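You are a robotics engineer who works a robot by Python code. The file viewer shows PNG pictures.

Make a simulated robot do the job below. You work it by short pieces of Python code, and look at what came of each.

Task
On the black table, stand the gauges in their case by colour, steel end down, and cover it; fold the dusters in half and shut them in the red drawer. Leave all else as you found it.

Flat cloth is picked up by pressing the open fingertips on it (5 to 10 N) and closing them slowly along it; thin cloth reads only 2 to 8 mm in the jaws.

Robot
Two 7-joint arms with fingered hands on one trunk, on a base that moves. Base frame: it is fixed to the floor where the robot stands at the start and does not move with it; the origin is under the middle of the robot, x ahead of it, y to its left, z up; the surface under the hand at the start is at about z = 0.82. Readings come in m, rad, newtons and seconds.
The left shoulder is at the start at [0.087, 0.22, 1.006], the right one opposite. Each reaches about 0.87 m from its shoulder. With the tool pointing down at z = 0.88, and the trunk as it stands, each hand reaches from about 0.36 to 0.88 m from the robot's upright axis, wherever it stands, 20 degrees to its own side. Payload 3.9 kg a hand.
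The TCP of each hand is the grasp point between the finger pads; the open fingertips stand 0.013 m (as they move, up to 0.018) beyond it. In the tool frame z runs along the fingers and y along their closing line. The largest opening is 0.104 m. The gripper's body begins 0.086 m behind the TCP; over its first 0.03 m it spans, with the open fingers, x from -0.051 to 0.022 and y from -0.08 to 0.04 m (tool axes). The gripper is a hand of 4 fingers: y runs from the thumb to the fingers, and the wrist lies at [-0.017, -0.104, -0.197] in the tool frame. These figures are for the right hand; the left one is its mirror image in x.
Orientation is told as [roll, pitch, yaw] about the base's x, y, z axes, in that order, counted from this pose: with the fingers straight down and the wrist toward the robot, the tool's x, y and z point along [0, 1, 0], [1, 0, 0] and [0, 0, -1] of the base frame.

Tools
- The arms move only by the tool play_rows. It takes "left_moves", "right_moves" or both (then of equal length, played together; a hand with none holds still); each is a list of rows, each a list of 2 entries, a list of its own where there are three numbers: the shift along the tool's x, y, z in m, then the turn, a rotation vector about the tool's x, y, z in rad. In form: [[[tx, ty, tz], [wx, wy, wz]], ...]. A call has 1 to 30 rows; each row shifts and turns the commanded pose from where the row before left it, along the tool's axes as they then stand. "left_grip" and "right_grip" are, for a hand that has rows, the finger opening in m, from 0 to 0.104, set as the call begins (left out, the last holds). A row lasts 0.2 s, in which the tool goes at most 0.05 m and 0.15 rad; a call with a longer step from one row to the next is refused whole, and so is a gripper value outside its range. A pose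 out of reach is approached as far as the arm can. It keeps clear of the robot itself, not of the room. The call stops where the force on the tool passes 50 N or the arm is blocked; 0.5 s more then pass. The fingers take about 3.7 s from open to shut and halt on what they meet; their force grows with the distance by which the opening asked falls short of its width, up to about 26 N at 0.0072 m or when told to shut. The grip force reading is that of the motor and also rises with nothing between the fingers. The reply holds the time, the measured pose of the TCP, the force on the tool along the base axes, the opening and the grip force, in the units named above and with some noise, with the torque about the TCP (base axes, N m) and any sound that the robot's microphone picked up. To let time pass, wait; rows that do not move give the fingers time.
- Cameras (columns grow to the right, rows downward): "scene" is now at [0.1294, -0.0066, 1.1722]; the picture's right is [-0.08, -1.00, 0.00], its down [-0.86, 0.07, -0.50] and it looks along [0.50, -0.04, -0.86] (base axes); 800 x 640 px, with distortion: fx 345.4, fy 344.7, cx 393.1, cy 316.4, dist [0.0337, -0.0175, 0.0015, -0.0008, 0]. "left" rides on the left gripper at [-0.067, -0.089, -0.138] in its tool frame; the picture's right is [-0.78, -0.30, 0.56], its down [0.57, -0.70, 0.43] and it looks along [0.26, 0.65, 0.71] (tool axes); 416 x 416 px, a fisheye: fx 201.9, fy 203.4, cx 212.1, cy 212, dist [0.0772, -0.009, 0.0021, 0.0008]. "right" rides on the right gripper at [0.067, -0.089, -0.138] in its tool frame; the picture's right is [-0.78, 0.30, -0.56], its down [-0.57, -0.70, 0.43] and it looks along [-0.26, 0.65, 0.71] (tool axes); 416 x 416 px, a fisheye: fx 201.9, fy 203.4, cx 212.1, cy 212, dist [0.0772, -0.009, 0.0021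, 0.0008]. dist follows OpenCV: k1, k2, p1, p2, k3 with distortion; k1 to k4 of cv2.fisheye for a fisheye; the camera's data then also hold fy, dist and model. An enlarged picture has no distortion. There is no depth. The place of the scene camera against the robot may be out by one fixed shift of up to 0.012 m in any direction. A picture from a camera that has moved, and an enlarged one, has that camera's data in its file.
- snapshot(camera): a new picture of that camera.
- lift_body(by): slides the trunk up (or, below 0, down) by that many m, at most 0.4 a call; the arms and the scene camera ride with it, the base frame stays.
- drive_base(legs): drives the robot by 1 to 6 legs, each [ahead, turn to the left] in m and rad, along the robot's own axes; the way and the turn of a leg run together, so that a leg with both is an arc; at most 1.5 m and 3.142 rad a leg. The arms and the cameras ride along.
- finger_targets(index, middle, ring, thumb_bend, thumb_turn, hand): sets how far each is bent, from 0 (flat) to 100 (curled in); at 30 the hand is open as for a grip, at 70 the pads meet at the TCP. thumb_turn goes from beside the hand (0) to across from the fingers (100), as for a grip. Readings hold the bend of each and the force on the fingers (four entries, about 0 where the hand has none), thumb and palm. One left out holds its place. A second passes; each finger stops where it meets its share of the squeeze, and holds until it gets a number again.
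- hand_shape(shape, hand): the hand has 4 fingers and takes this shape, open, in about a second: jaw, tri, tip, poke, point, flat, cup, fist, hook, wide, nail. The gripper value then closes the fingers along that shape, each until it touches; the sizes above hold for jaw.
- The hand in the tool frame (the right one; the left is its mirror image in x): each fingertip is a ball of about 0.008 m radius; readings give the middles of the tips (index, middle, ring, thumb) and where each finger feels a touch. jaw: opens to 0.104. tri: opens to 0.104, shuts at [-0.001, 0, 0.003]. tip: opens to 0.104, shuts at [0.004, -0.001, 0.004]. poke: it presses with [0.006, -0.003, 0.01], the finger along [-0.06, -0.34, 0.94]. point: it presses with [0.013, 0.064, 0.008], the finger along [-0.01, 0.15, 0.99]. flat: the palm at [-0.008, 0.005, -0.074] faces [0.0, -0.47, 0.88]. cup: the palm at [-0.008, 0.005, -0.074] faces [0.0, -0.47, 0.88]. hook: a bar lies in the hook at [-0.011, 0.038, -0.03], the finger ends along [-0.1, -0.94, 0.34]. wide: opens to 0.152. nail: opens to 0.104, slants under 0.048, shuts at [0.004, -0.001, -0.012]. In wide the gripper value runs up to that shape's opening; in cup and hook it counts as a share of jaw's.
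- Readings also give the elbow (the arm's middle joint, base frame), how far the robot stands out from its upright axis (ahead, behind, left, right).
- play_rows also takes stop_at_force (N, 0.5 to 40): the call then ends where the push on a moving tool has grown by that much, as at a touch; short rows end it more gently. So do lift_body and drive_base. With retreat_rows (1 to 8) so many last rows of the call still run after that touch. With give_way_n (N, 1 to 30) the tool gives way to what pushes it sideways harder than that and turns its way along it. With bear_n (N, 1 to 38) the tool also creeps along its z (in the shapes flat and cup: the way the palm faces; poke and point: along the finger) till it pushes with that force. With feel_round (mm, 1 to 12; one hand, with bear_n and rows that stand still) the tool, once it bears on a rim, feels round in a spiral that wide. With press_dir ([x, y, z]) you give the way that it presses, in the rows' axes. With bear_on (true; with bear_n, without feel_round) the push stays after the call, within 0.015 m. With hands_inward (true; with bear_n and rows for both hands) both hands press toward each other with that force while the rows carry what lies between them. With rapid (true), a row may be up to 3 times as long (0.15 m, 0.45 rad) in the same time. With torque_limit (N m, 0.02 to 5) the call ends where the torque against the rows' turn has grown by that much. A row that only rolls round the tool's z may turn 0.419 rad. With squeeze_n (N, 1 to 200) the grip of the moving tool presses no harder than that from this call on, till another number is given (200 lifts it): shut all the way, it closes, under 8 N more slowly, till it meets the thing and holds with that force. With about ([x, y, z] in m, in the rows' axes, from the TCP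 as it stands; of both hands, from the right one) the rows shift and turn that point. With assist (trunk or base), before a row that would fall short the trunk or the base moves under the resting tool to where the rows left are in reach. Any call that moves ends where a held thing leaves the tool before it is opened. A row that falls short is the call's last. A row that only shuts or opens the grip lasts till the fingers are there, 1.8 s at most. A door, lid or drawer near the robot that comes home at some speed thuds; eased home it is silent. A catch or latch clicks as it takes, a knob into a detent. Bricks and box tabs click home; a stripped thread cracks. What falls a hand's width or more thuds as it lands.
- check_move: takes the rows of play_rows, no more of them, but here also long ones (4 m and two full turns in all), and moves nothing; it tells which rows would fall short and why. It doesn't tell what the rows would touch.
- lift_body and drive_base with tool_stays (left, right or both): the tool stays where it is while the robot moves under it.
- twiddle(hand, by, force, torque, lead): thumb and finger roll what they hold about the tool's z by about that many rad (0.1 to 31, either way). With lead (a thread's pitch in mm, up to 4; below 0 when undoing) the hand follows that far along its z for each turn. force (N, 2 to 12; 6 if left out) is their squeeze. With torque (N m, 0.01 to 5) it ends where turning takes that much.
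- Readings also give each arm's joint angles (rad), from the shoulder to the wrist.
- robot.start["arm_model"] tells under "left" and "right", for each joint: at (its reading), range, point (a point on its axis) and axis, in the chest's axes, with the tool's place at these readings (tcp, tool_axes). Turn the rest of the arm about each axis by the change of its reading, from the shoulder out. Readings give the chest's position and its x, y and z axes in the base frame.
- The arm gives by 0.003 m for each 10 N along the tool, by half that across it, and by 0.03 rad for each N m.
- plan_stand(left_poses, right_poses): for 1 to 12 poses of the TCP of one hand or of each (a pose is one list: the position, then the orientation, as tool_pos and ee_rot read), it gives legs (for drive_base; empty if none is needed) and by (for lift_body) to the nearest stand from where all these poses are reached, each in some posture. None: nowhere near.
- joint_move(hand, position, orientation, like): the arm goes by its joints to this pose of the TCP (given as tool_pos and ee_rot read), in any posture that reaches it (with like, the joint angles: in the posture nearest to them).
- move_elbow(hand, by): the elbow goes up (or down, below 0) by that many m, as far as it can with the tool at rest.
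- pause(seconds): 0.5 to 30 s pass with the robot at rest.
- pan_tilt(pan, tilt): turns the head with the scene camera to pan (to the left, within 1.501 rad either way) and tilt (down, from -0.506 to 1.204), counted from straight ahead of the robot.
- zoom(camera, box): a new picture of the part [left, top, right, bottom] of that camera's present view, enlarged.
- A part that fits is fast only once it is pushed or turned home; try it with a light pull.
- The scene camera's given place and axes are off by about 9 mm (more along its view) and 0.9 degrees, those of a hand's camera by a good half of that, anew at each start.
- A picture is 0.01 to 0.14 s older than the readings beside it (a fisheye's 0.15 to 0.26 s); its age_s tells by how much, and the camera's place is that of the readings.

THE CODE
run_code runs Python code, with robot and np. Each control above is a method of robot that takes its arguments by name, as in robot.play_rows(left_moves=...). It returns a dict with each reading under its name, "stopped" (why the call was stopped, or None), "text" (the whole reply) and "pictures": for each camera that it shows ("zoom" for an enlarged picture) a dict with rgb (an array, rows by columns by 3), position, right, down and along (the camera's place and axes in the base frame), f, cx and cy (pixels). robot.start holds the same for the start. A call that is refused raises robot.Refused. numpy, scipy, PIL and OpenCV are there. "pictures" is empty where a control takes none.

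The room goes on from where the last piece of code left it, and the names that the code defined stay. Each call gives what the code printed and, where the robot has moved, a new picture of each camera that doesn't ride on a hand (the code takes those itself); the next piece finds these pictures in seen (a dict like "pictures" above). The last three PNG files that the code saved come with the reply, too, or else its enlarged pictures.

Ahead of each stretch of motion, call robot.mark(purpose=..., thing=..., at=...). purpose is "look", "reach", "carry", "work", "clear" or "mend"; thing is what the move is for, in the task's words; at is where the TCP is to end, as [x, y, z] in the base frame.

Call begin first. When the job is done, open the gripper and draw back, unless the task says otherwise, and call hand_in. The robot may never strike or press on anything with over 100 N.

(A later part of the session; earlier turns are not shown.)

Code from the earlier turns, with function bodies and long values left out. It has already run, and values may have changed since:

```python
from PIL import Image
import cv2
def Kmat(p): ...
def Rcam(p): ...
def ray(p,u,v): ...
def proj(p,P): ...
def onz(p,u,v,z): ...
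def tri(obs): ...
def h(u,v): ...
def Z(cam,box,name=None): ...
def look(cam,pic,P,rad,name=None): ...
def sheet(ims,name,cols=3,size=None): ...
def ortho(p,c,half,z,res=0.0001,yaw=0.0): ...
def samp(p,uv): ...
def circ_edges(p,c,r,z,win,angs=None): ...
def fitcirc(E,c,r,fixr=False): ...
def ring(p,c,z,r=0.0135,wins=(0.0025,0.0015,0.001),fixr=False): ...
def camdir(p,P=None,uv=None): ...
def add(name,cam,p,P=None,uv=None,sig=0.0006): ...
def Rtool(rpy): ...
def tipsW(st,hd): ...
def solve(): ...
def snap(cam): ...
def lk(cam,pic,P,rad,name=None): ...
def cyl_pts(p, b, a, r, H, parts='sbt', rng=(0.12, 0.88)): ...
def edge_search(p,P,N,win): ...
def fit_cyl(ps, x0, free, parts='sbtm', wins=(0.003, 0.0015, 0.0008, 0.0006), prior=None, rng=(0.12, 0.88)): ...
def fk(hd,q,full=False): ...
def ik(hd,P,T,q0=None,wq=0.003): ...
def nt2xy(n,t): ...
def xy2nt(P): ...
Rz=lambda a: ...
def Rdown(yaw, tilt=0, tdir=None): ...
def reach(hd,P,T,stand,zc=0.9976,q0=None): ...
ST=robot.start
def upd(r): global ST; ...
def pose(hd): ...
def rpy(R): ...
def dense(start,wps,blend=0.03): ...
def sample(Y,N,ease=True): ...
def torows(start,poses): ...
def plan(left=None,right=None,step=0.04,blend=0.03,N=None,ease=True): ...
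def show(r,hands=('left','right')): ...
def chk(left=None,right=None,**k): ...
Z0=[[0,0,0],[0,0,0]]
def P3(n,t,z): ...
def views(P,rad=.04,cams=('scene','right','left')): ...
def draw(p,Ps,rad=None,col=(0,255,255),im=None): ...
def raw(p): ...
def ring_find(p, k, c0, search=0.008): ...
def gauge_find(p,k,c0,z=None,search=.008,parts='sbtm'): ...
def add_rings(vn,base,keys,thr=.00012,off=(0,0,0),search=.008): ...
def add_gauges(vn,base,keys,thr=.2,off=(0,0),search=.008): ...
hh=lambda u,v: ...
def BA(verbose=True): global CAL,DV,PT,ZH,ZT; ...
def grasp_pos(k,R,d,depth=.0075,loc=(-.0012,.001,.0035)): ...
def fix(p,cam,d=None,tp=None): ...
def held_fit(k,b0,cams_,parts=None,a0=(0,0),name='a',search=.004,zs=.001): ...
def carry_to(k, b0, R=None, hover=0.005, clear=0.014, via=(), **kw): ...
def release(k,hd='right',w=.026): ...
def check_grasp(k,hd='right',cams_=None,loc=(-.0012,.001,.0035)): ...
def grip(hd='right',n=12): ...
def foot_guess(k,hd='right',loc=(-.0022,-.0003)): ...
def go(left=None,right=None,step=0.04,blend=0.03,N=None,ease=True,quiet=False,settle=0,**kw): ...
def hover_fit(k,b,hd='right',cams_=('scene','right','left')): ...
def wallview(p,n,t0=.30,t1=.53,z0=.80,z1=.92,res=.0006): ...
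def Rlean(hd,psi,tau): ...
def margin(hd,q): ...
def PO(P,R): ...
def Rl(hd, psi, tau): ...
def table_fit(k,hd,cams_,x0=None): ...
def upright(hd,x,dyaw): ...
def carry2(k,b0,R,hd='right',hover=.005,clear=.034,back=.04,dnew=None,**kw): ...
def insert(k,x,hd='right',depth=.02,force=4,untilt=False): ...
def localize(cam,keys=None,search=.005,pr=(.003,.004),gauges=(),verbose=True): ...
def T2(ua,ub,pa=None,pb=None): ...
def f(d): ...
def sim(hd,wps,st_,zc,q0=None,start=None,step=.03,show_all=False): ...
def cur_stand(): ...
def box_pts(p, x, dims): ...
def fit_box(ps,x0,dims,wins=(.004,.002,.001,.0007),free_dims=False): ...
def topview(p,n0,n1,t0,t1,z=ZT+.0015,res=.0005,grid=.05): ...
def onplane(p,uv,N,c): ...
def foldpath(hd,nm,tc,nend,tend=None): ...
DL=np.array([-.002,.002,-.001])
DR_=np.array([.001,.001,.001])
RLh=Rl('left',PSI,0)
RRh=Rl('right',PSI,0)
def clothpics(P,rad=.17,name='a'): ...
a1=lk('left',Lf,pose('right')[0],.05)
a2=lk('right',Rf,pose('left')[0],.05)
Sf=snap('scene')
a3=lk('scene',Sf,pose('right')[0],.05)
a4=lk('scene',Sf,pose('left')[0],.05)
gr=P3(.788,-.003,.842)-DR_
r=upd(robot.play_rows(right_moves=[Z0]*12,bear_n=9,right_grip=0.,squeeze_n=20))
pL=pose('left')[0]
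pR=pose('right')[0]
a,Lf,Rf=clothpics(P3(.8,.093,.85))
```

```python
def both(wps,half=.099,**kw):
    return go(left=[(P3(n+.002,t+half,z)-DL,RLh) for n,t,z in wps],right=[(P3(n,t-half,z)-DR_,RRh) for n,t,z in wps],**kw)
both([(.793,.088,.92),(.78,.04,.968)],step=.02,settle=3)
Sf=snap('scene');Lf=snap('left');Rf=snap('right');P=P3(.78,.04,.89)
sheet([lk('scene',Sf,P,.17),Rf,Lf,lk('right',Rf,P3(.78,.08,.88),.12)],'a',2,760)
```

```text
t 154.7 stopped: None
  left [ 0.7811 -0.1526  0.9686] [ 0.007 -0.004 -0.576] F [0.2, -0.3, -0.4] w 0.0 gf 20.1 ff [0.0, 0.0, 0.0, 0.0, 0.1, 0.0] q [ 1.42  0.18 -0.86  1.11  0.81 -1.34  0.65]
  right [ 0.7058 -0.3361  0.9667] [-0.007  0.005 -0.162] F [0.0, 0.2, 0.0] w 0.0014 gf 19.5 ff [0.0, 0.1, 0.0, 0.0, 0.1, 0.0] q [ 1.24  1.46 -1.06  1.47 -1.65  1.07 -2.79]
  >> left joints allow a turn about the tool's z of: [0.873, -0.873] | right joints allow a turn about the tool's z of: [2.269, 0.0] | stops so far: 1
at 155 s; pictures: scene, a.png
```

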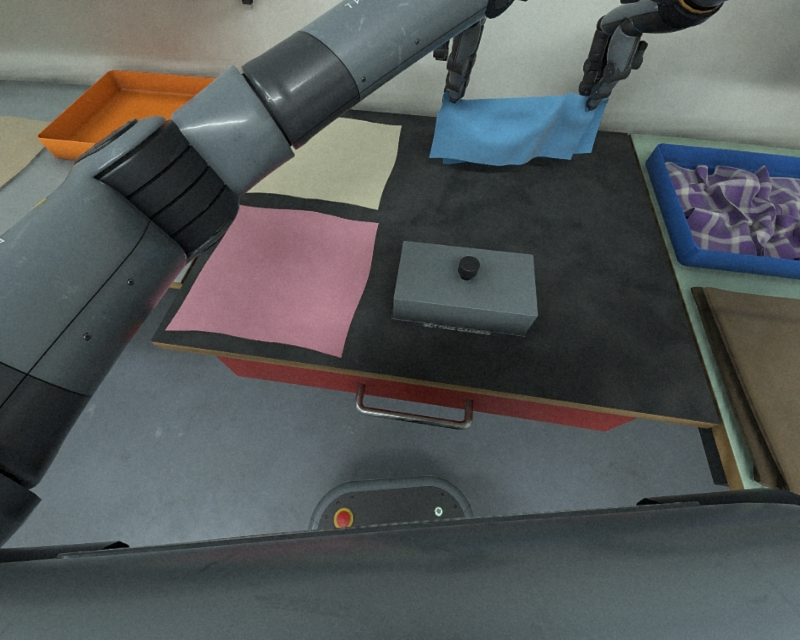

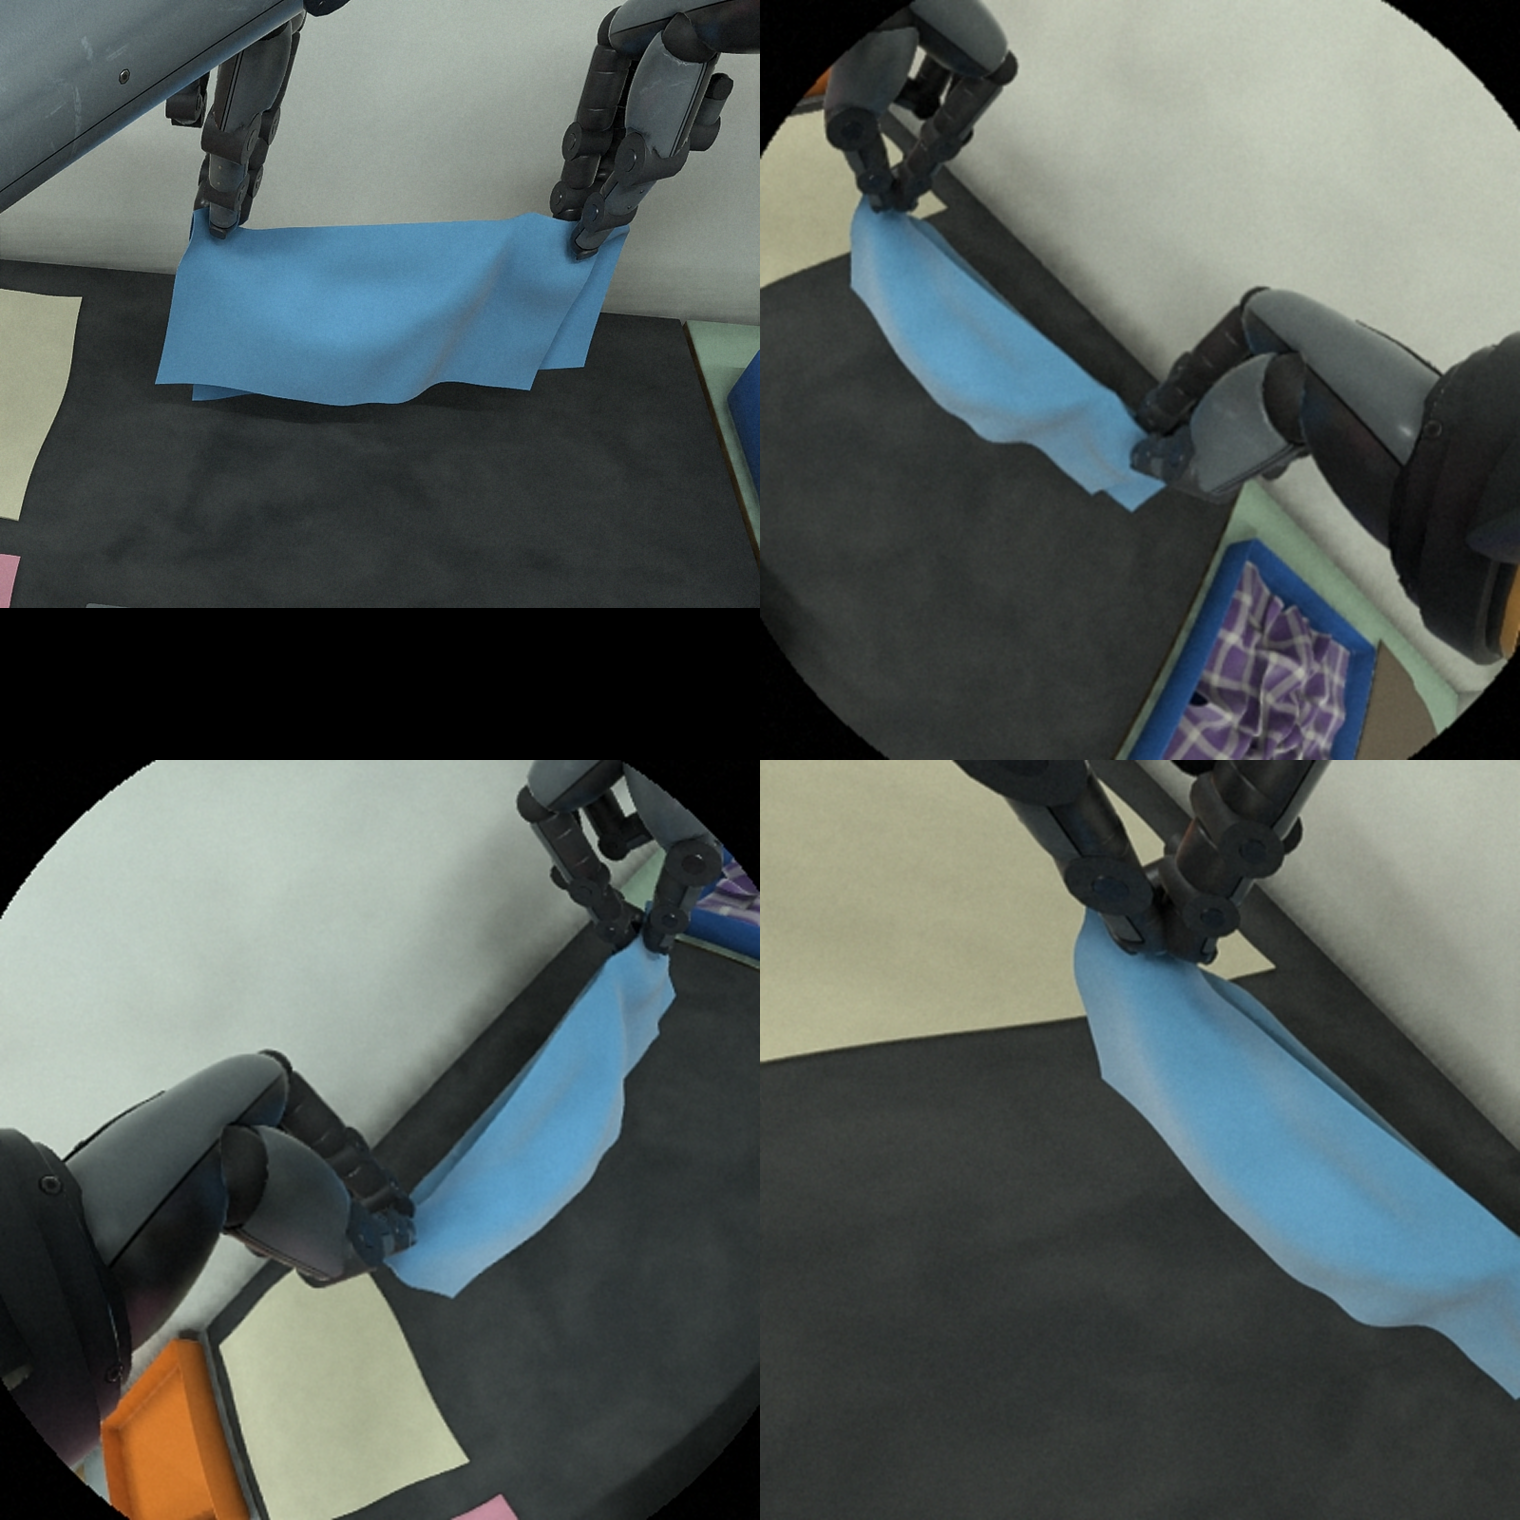

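```python
both([(.768,.04,.94),(.66,.04,.846),(.638,.04,.837)],step=.018,blend=.015,settle=1)
a,Lf,Rf=clothpics(P3(.70,.04,.83));Image.fromarray(topview(a,.56,.86,-.14,.22)).save('b.png')
```

```text
t 159.1 stopped: None
  left [ 0.6485 -0.1021  0.8393] [-0.001  0.005 -0.579] F [0.2, -0.3, 1.6] w 0.0 gf 20.1 ff [0.0, 0.1, 0.1, 0.0, 0.1, 0.0] q [ 0.97  0.39 -1.03  1.81  0.54 -1.44  0.97]
  right [ 0.5736 -0.2837  0.8352] [ 0.009 -0.005 -0.15 ] F [0.0, -0.2, 0.2] w 0.0014 gf 19.8 ff [0.0, 0.0, 0.1, 0.0, 0.1, 0.1] q [ 0.95  1.77 -1.13  2.07 -1.9   0.75 -2.36]
  >> left joints allow a turn about the tool's z of: [2.269, -2.094] | right joints allow a turn about the tool's z of: [5.76, -0.175] | stops so far: 1
at 159 s; pictures: scene, a.png, b.png
```

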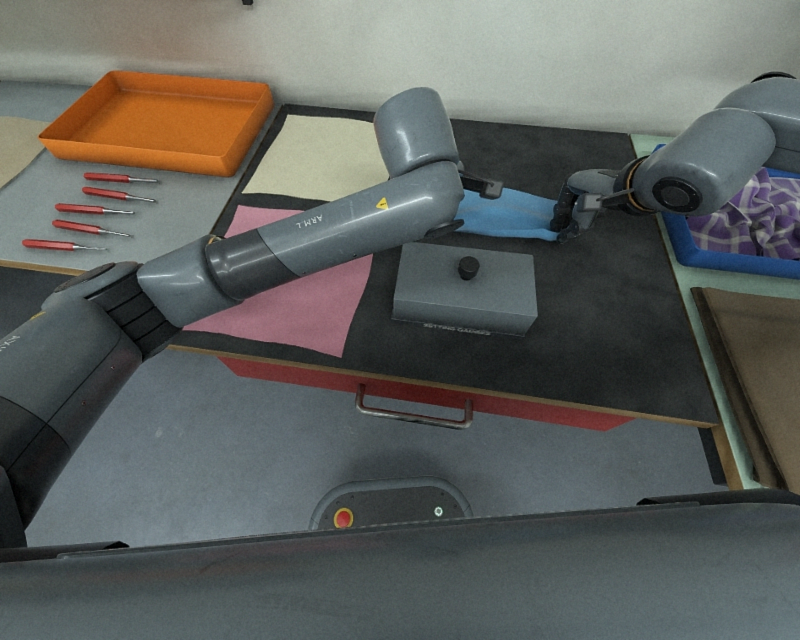

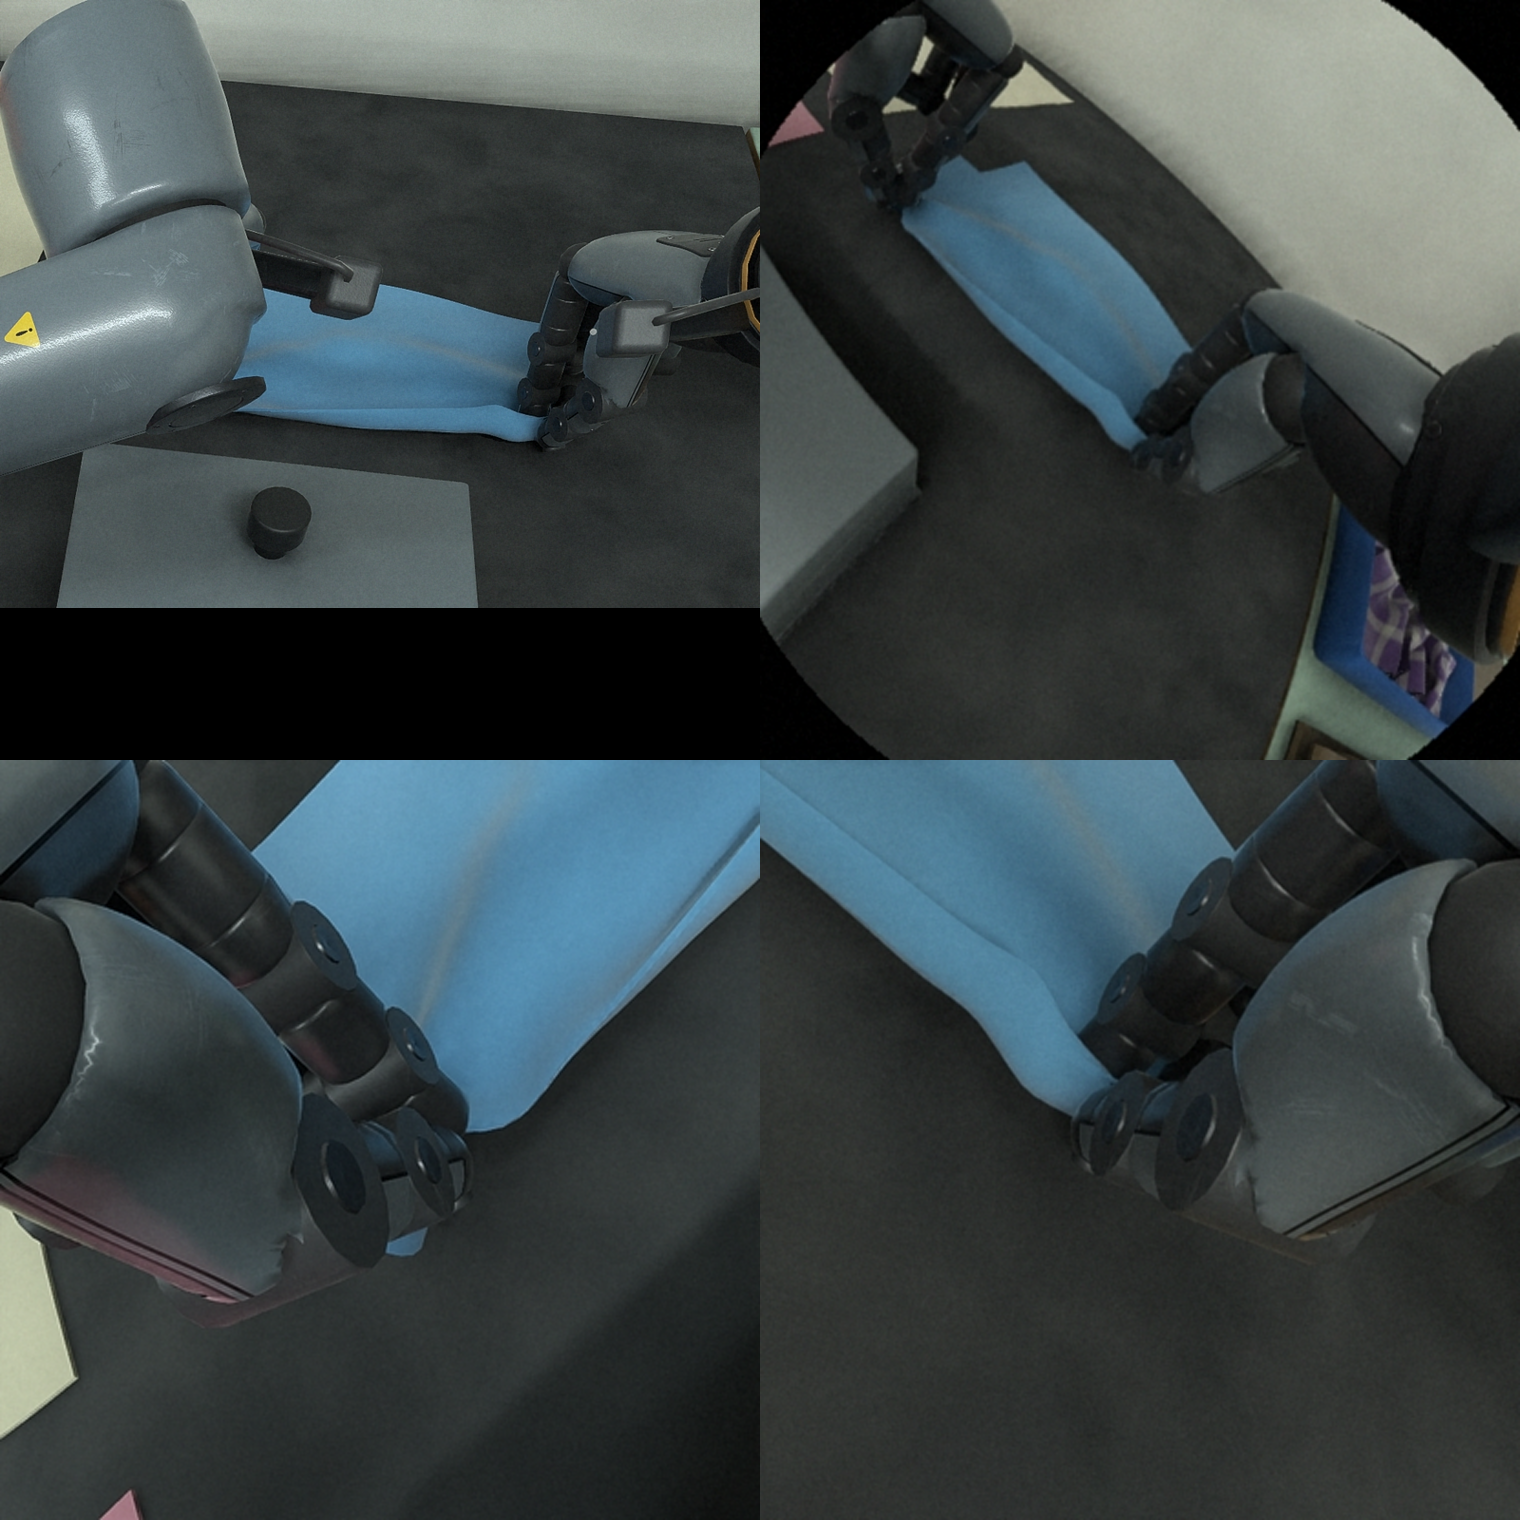

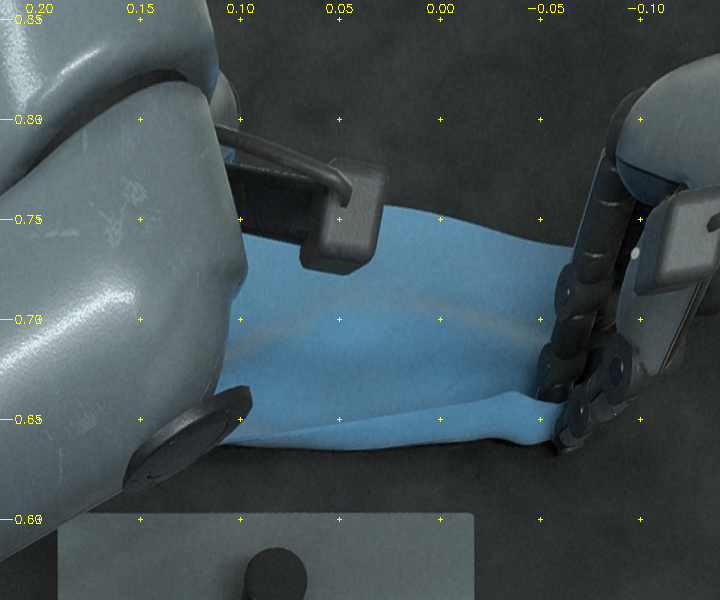

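```python
robot.mark(purpose='clear',thing='blue duster',at=P3(.63,-.059,.90).tolist())
both([(.626,.04,.841)],N=4,ease=False,left_grip=.034,right_grip=.034,quiet=True)
both([(.615,.04,.86),(.63,.05,.905)],step=.015,blend=.01,settle=2)
a,Lf,Rf=clothpics(P3(.70,.04,.83));Image.fromarray(np.hstack([topview(a,.56,.86,-.14,.22),topview(lk('right',Rf,P3(.70,.04,.82),.16),.56,.86,-.14,.22)])).save('b.png')
```

```text
t 162.5 stopped: None
  left [ 0.6454 -0.0902  0.9065] [-0.007 -0.005 -0.571] F [0.1, -0.1, -0.5] w 0.0342 gf 0.0 ff [0.0, 0.0, 0.0, 0.1, 0.0, 0.0] q [ 1.04  0.42 -0.92  1.9   0.63 -1.57  0.96]
  right [ 0.5695 -0.2721  0.9039] [-0.009  0.005 -0.159] F [-0.2, 0.0, 0.0] w 0.036 gf 0.0 ff [0.0, 0.0, 0.0, 0.0, 0.0, 0.0] q [ 1.04  1.84 -1.03  2.11 -1.74  0.91 -2.42]
  >> left joints allow a turn about the tool's z of: [2.443, -2.269] | right joints allow a turn about the tool's z of: [5.76, -0.175] | stops so far: 1
at 163 s; pictures: scene, a.png, b.png
```

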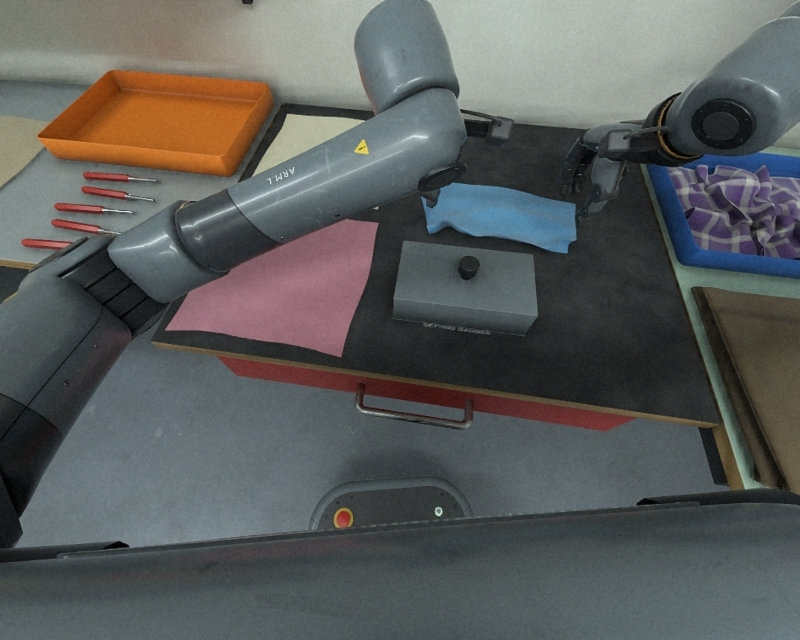

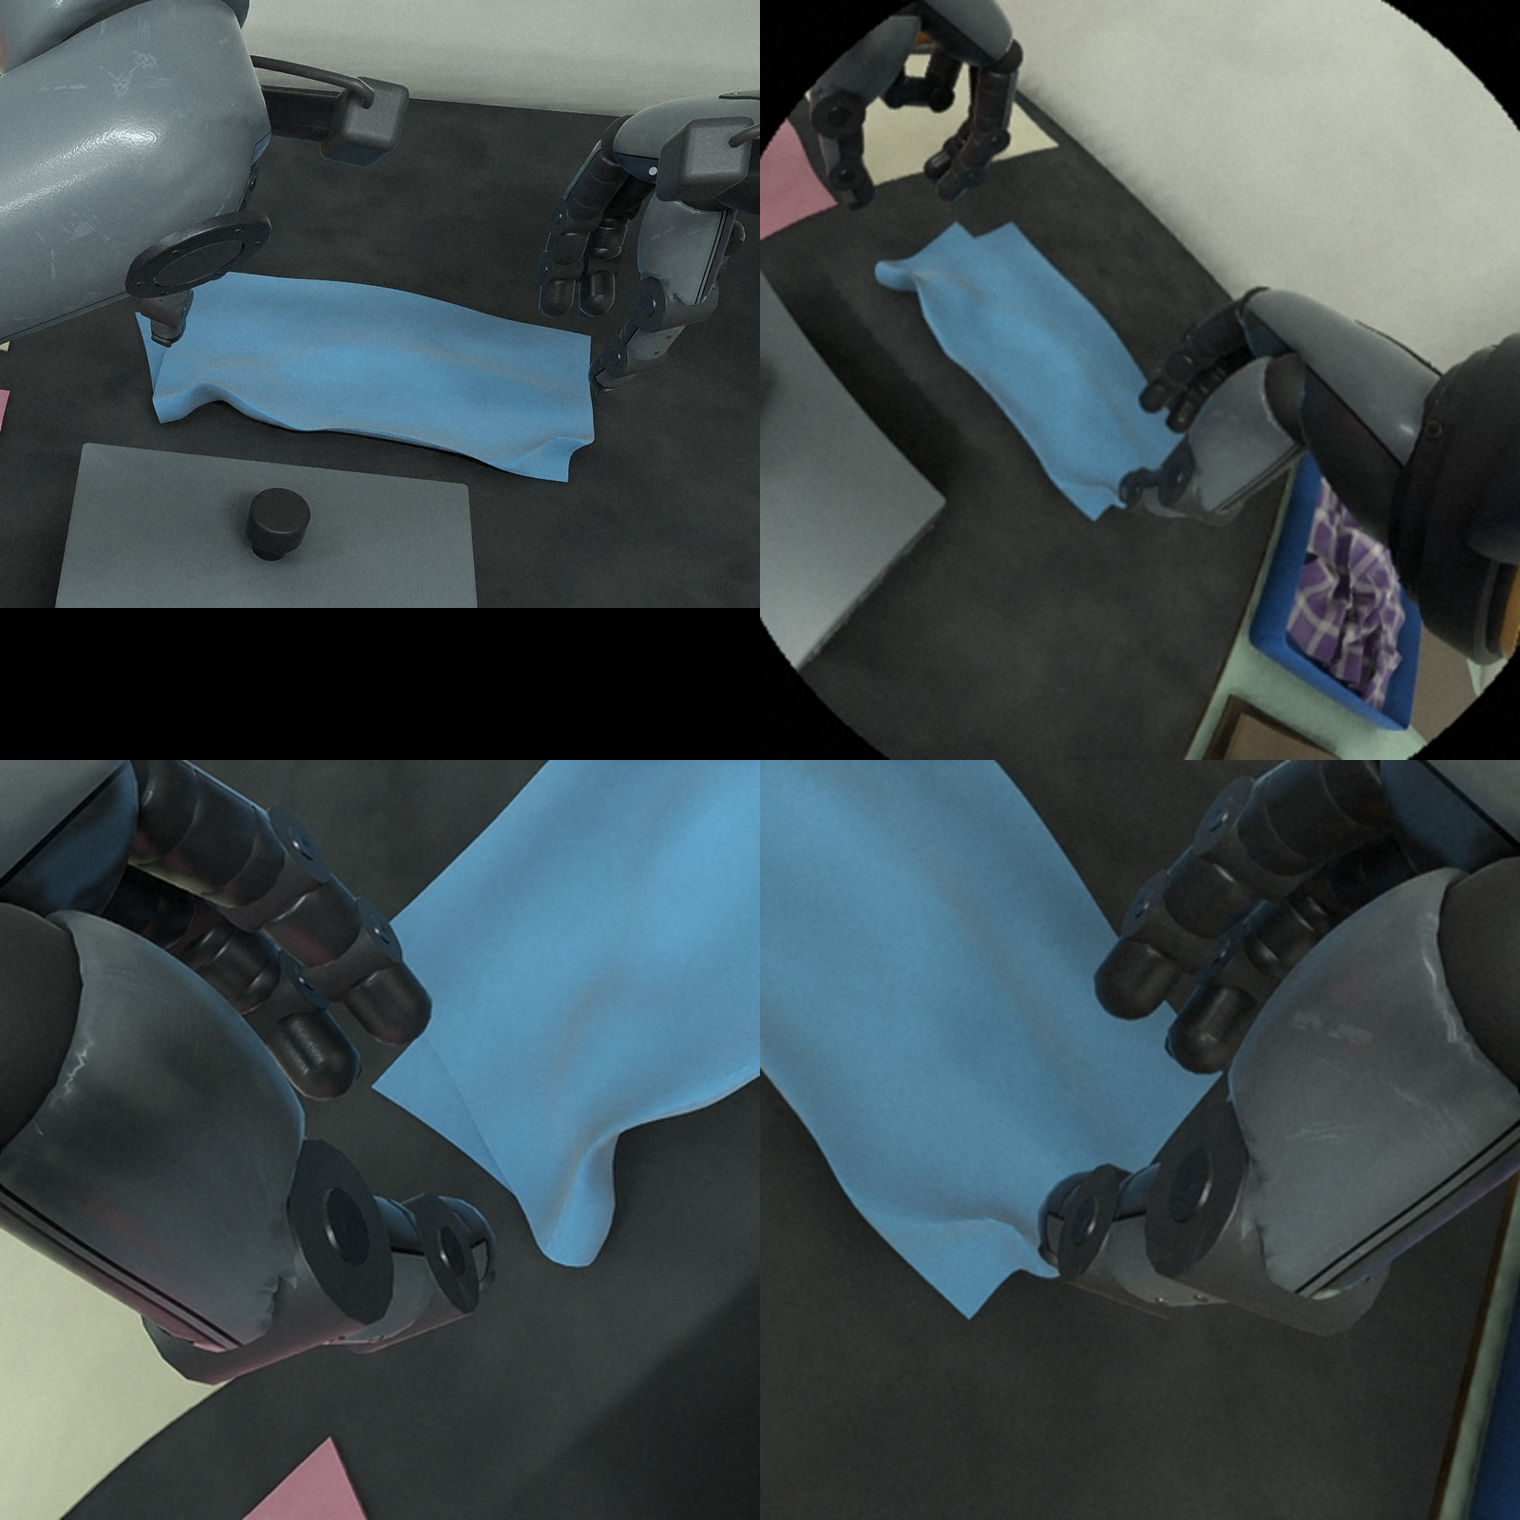

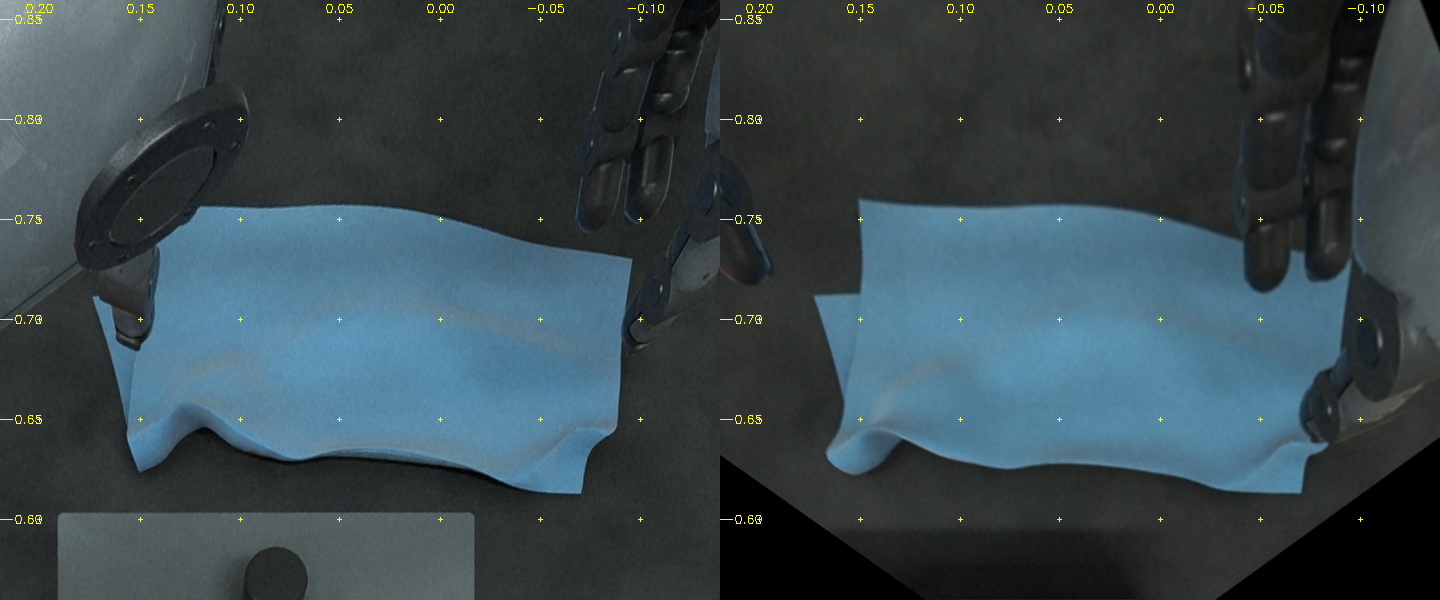

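```python
Sf=snap('scene');q=np.array(ST['left_joint angles']);st_,zc=cur_stand()
P,T,pts,axs=fk('left',q,True);Wd=lambda v:Rz(st_[2])@v+[st_[0],st_[1],zc]
im=cv2.resize(Sf['rgb'],None,fx=2,fy=2,interpolation=cv2.INTER_CUBIC)
ax=Rz(st_[2])@axs[6];ax=ax if ax[2]>0 else -ax;b0=Wd(pts[6]);u=np.cross(ax,[0,0,1.]);u/=np.linalg.norm(u);v=np.cross(ax,u)
for L,col in((.04,(255,0,0)),(.07,(0,255,0)),(.10,(0,255,255))):
    uv=proj(Sf,[b0+ax*L+.04*(u*np.cos(t)+v*np.sin(t)) for t in np.arange(24)*np.pi/12])*2+.5;cv2.polylines(im,[uv.round().astype(np.int32)],True,col,1)
for i in(4,5,6): cv2.circle(im,tuple((proj(Sf,Wd(pts[i]))[0]*2).astype(int).tolist()),4,(255,255,0),-1)
Image.fromarray(im[:560,300:1200]).save('a.png')
p=pose('left')[0]
for nm,X in(('q6',Wd(pts[5])),('q7',b0),('q7+.07',b0+ax*.07),('q7+.1',b0+ax*.1),('q5',Wd(pts[4]))): print(nm,xy2nt(X-p),(X-p)[2])
```

```text
q6 [-0.0998  0.0393] 0.19631646381981882
q7 [-0.0673  0.0323] 0.15260956403072556
q7+.07 [-0.1088  0.0413] 0.20825491211548897
q7+.1 [-0.1266  0.0451] 0.2321029184375304
q5 [-0.2116  0.2201] 0.08514660500229065
at 163 s; pictures: a.png
```

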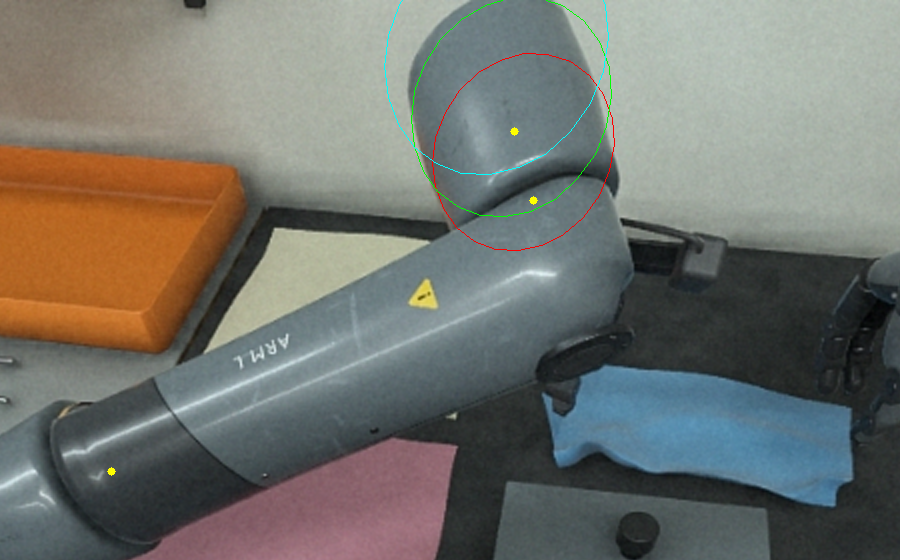

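```python
RLc=Rl('left',4,0);RRc=Rl('right',14,0)
gl=P3(.824,.452,.840)-DL;gr=P3(.821,.263,.837)-DR_
robot.mark(purpose='reach',thing='cream duster',at=gr.tolist())
W=dict(left=[(P3(.765,.37,.866)-DL,RLc),(gl,RLc)],right=[(P3(.76,.175,.868)-DR_,RRc),(gr,RRc)]);chk(**W)
for hd in W: print(sim(hd,W[hd],*cur_stand()))
go(**W,step=.035,blend=.03,left_grip=.07,right_grip=.07,settle=1)
Sf=snap('scene');Rf=snap('right');sheet([Sf,Rf],'a',2,800)
```

```text
11 rows: every row is in reach
left fingertips at the last pose, as now bent (base frame): [[0.952, 0.106, 0.837], [0.961, 0.124, 0.837], [0.94, 0.155, 0.895], [0.91, 0.136, 0.838]]
right fingertips at the last pose, as now bent (base frame): [[0.886, -0.044, 0.833], [0.883, -0.064, 0.833], [0.849, -0.079, 0.891], [0.834, -0.047, 0.834]]
{'err': np.float64(0.0), 'elbow_min': array([0.34, 0.28, 0.96]), 'q4': (np.float64(0.93), np.float64(1.88)), 'qend': array([ 1.16,  0.53, -0.79,  0.93,  0.95, -1.04,  0.24])}
{'err': np.float64(0.0), 'elbow_min': array([ 0.38, -0.25,  1.06]), 'q4': (np.float64(0.79), np.float64(2.06)), 'qend': array([ 1.4 ,  0.46, -1.14,  0.79, -2.1 ,  1.02, -2.49])}
t 165.6 stopped: None
  left [0.9336 0.1253 0.8414] [ 0.     0.005 -0.438] F [0.1, -0.3, -0.2] w 0.0691 gf 0.1 ff [0.0, 0.0, 0.0, 0.0, 0.0, 0.0] q [ 1.16  0.52 -0.76  0.92  0.94 -1.05  0.22]
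  right [ 0.8602 -0.0501  0.8377] [ 0.003 -0.004 -0.127] F [-0.5, -0.2, 0.1] w 0.067 gf 0.2 ff [0.0, 0.0, 0.0, 0.0, 0.1, 0.0] q [ 1.41  0.47 -1.17  0.79 -2.08  1.01 -2.48]
  >> left joints allow a turn about the tool's z of: [0.349, -0.698] | right joints allow a turn about the tool's z of: [0.698, -0.349] | stops so far: 1
at 166 s; pictures: scene, a.png
```

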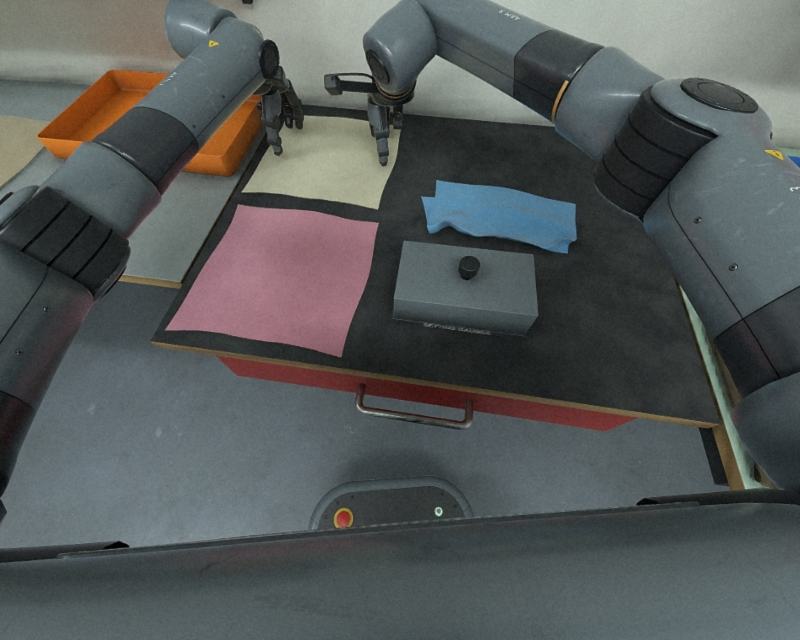

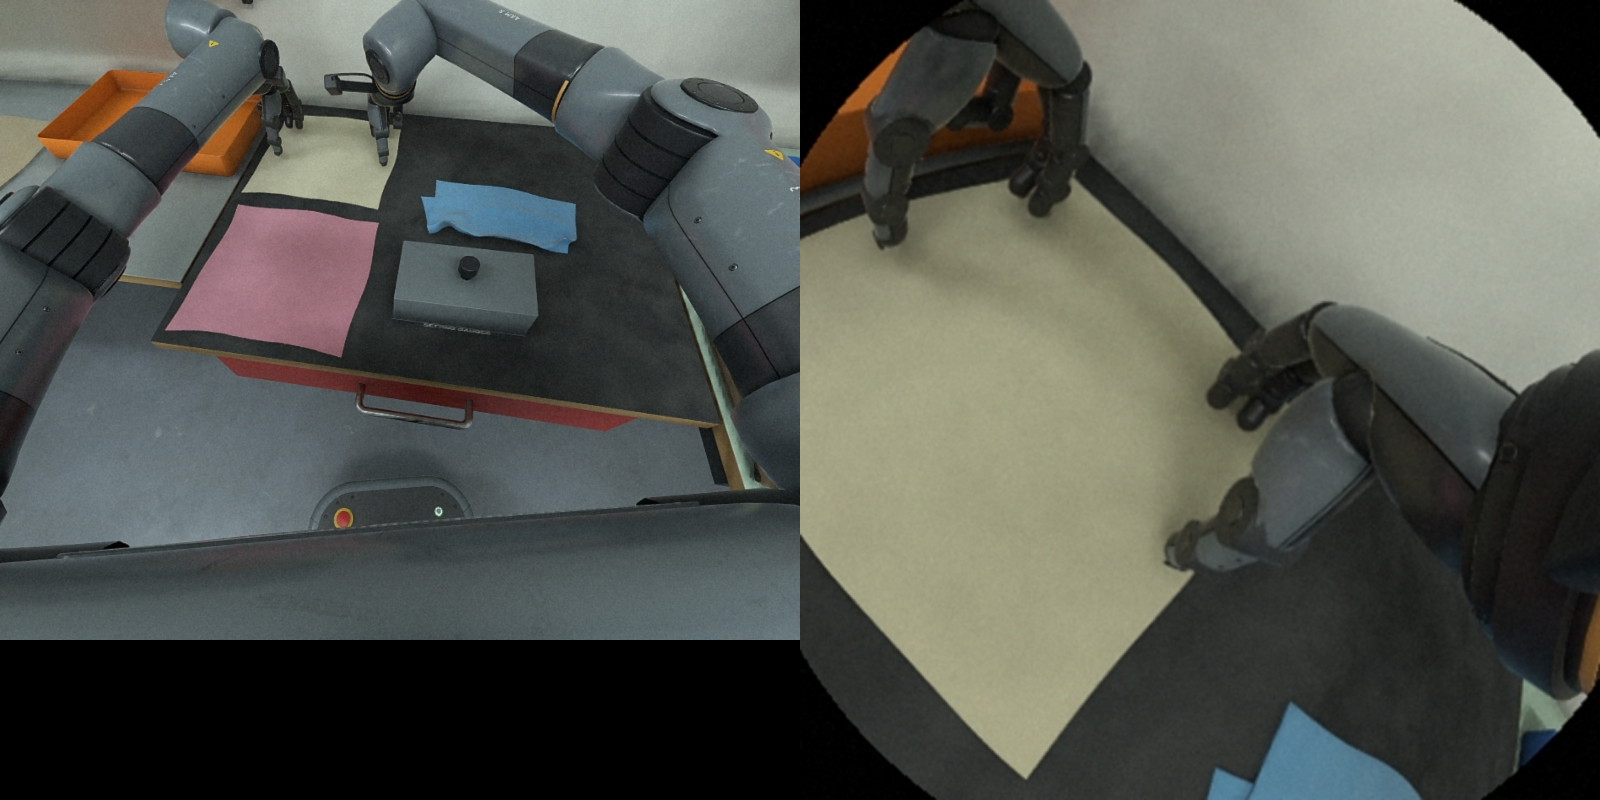

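```python
robot.mark(purpose='work',thing='cream duster',at=P3(.665,.205,.84).tolist())
def pinch(n=9,rows=10):
    r=upd(robot.play_rows(left_moves=[Z0]*5,right_moves=[Z0]*5,bear_n=n));print(r['left_wrist_force'],r['right_wrist_force'],r['left_tool_pos'],r['right_tool_pos'])
    r=upd(robot.play_rows(left_moves=[Z0]*rows,right_moves=[Z0]*rows,bear_n=n,left_grip=0.,right_grip=0.,squeeze_n=20));show(r);print(r['left_fingertips'],r['right_fingertips'])
pinch()
a,Lf,Rf=clothpics(P3(.8,.364,.83));Image.fromarray(np.hstack([topview(a,.62,.97,.18,.55),topview(Rf,.62,.97,.18,.55)])).save('b.png')
```

```text
[0.7, 0.8, 5.9] [1.6, -1.0, 9.9] [0.9336, 0.1251, 0.833] [0.8593, -0.0502, 0.8293]
t 171.2 stopped: None
  left [0.934  0.1226 0.8337] [ 0.    -0.012 -0.438] F [4.9, -2.7, 8.7] w 0.0083 gf 20.4 ff [0.0, 0.1, 0.0, 0.1, 0.0, 0.0] q [ 1.14  0.51 -0.77  0.91  0.92 -1.02  0.23]
  right [ 0.8601 -0.0495  0.829 ] [ 0.009 -0.012 -0.126] F [1.4, 0.6, 8.8] w 0.004 gf 20.1 ff [0.0, 0.0, 0.0, 0.0, 0.0, 0.0] q [ 1.4   0.46 -1.18  0.79 -2.08  0.99 -2.47]
  >> left joints allow a turn about the tool's z of: [0.349, -0.698] | right joints allow a turn about the tool's z of: [0.698, -0.349] | stops so far: 1
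[[-0.0083, 0.0121, 0.0047], [0.0109, 0.0108, 0.0009], [0.0297, -0.0044, -0.0637], [-0.0016, -0.0009, -0.0002]] [[0.0072, 0.0047, 0.0058], [-0.0116, 0.0097, 0.0008], [-0.0299, -0.0047, -0.0633], [-0.0017, -0.007, 0.0011]]
at 171 s; pictures: scene, a.png, b.png
```

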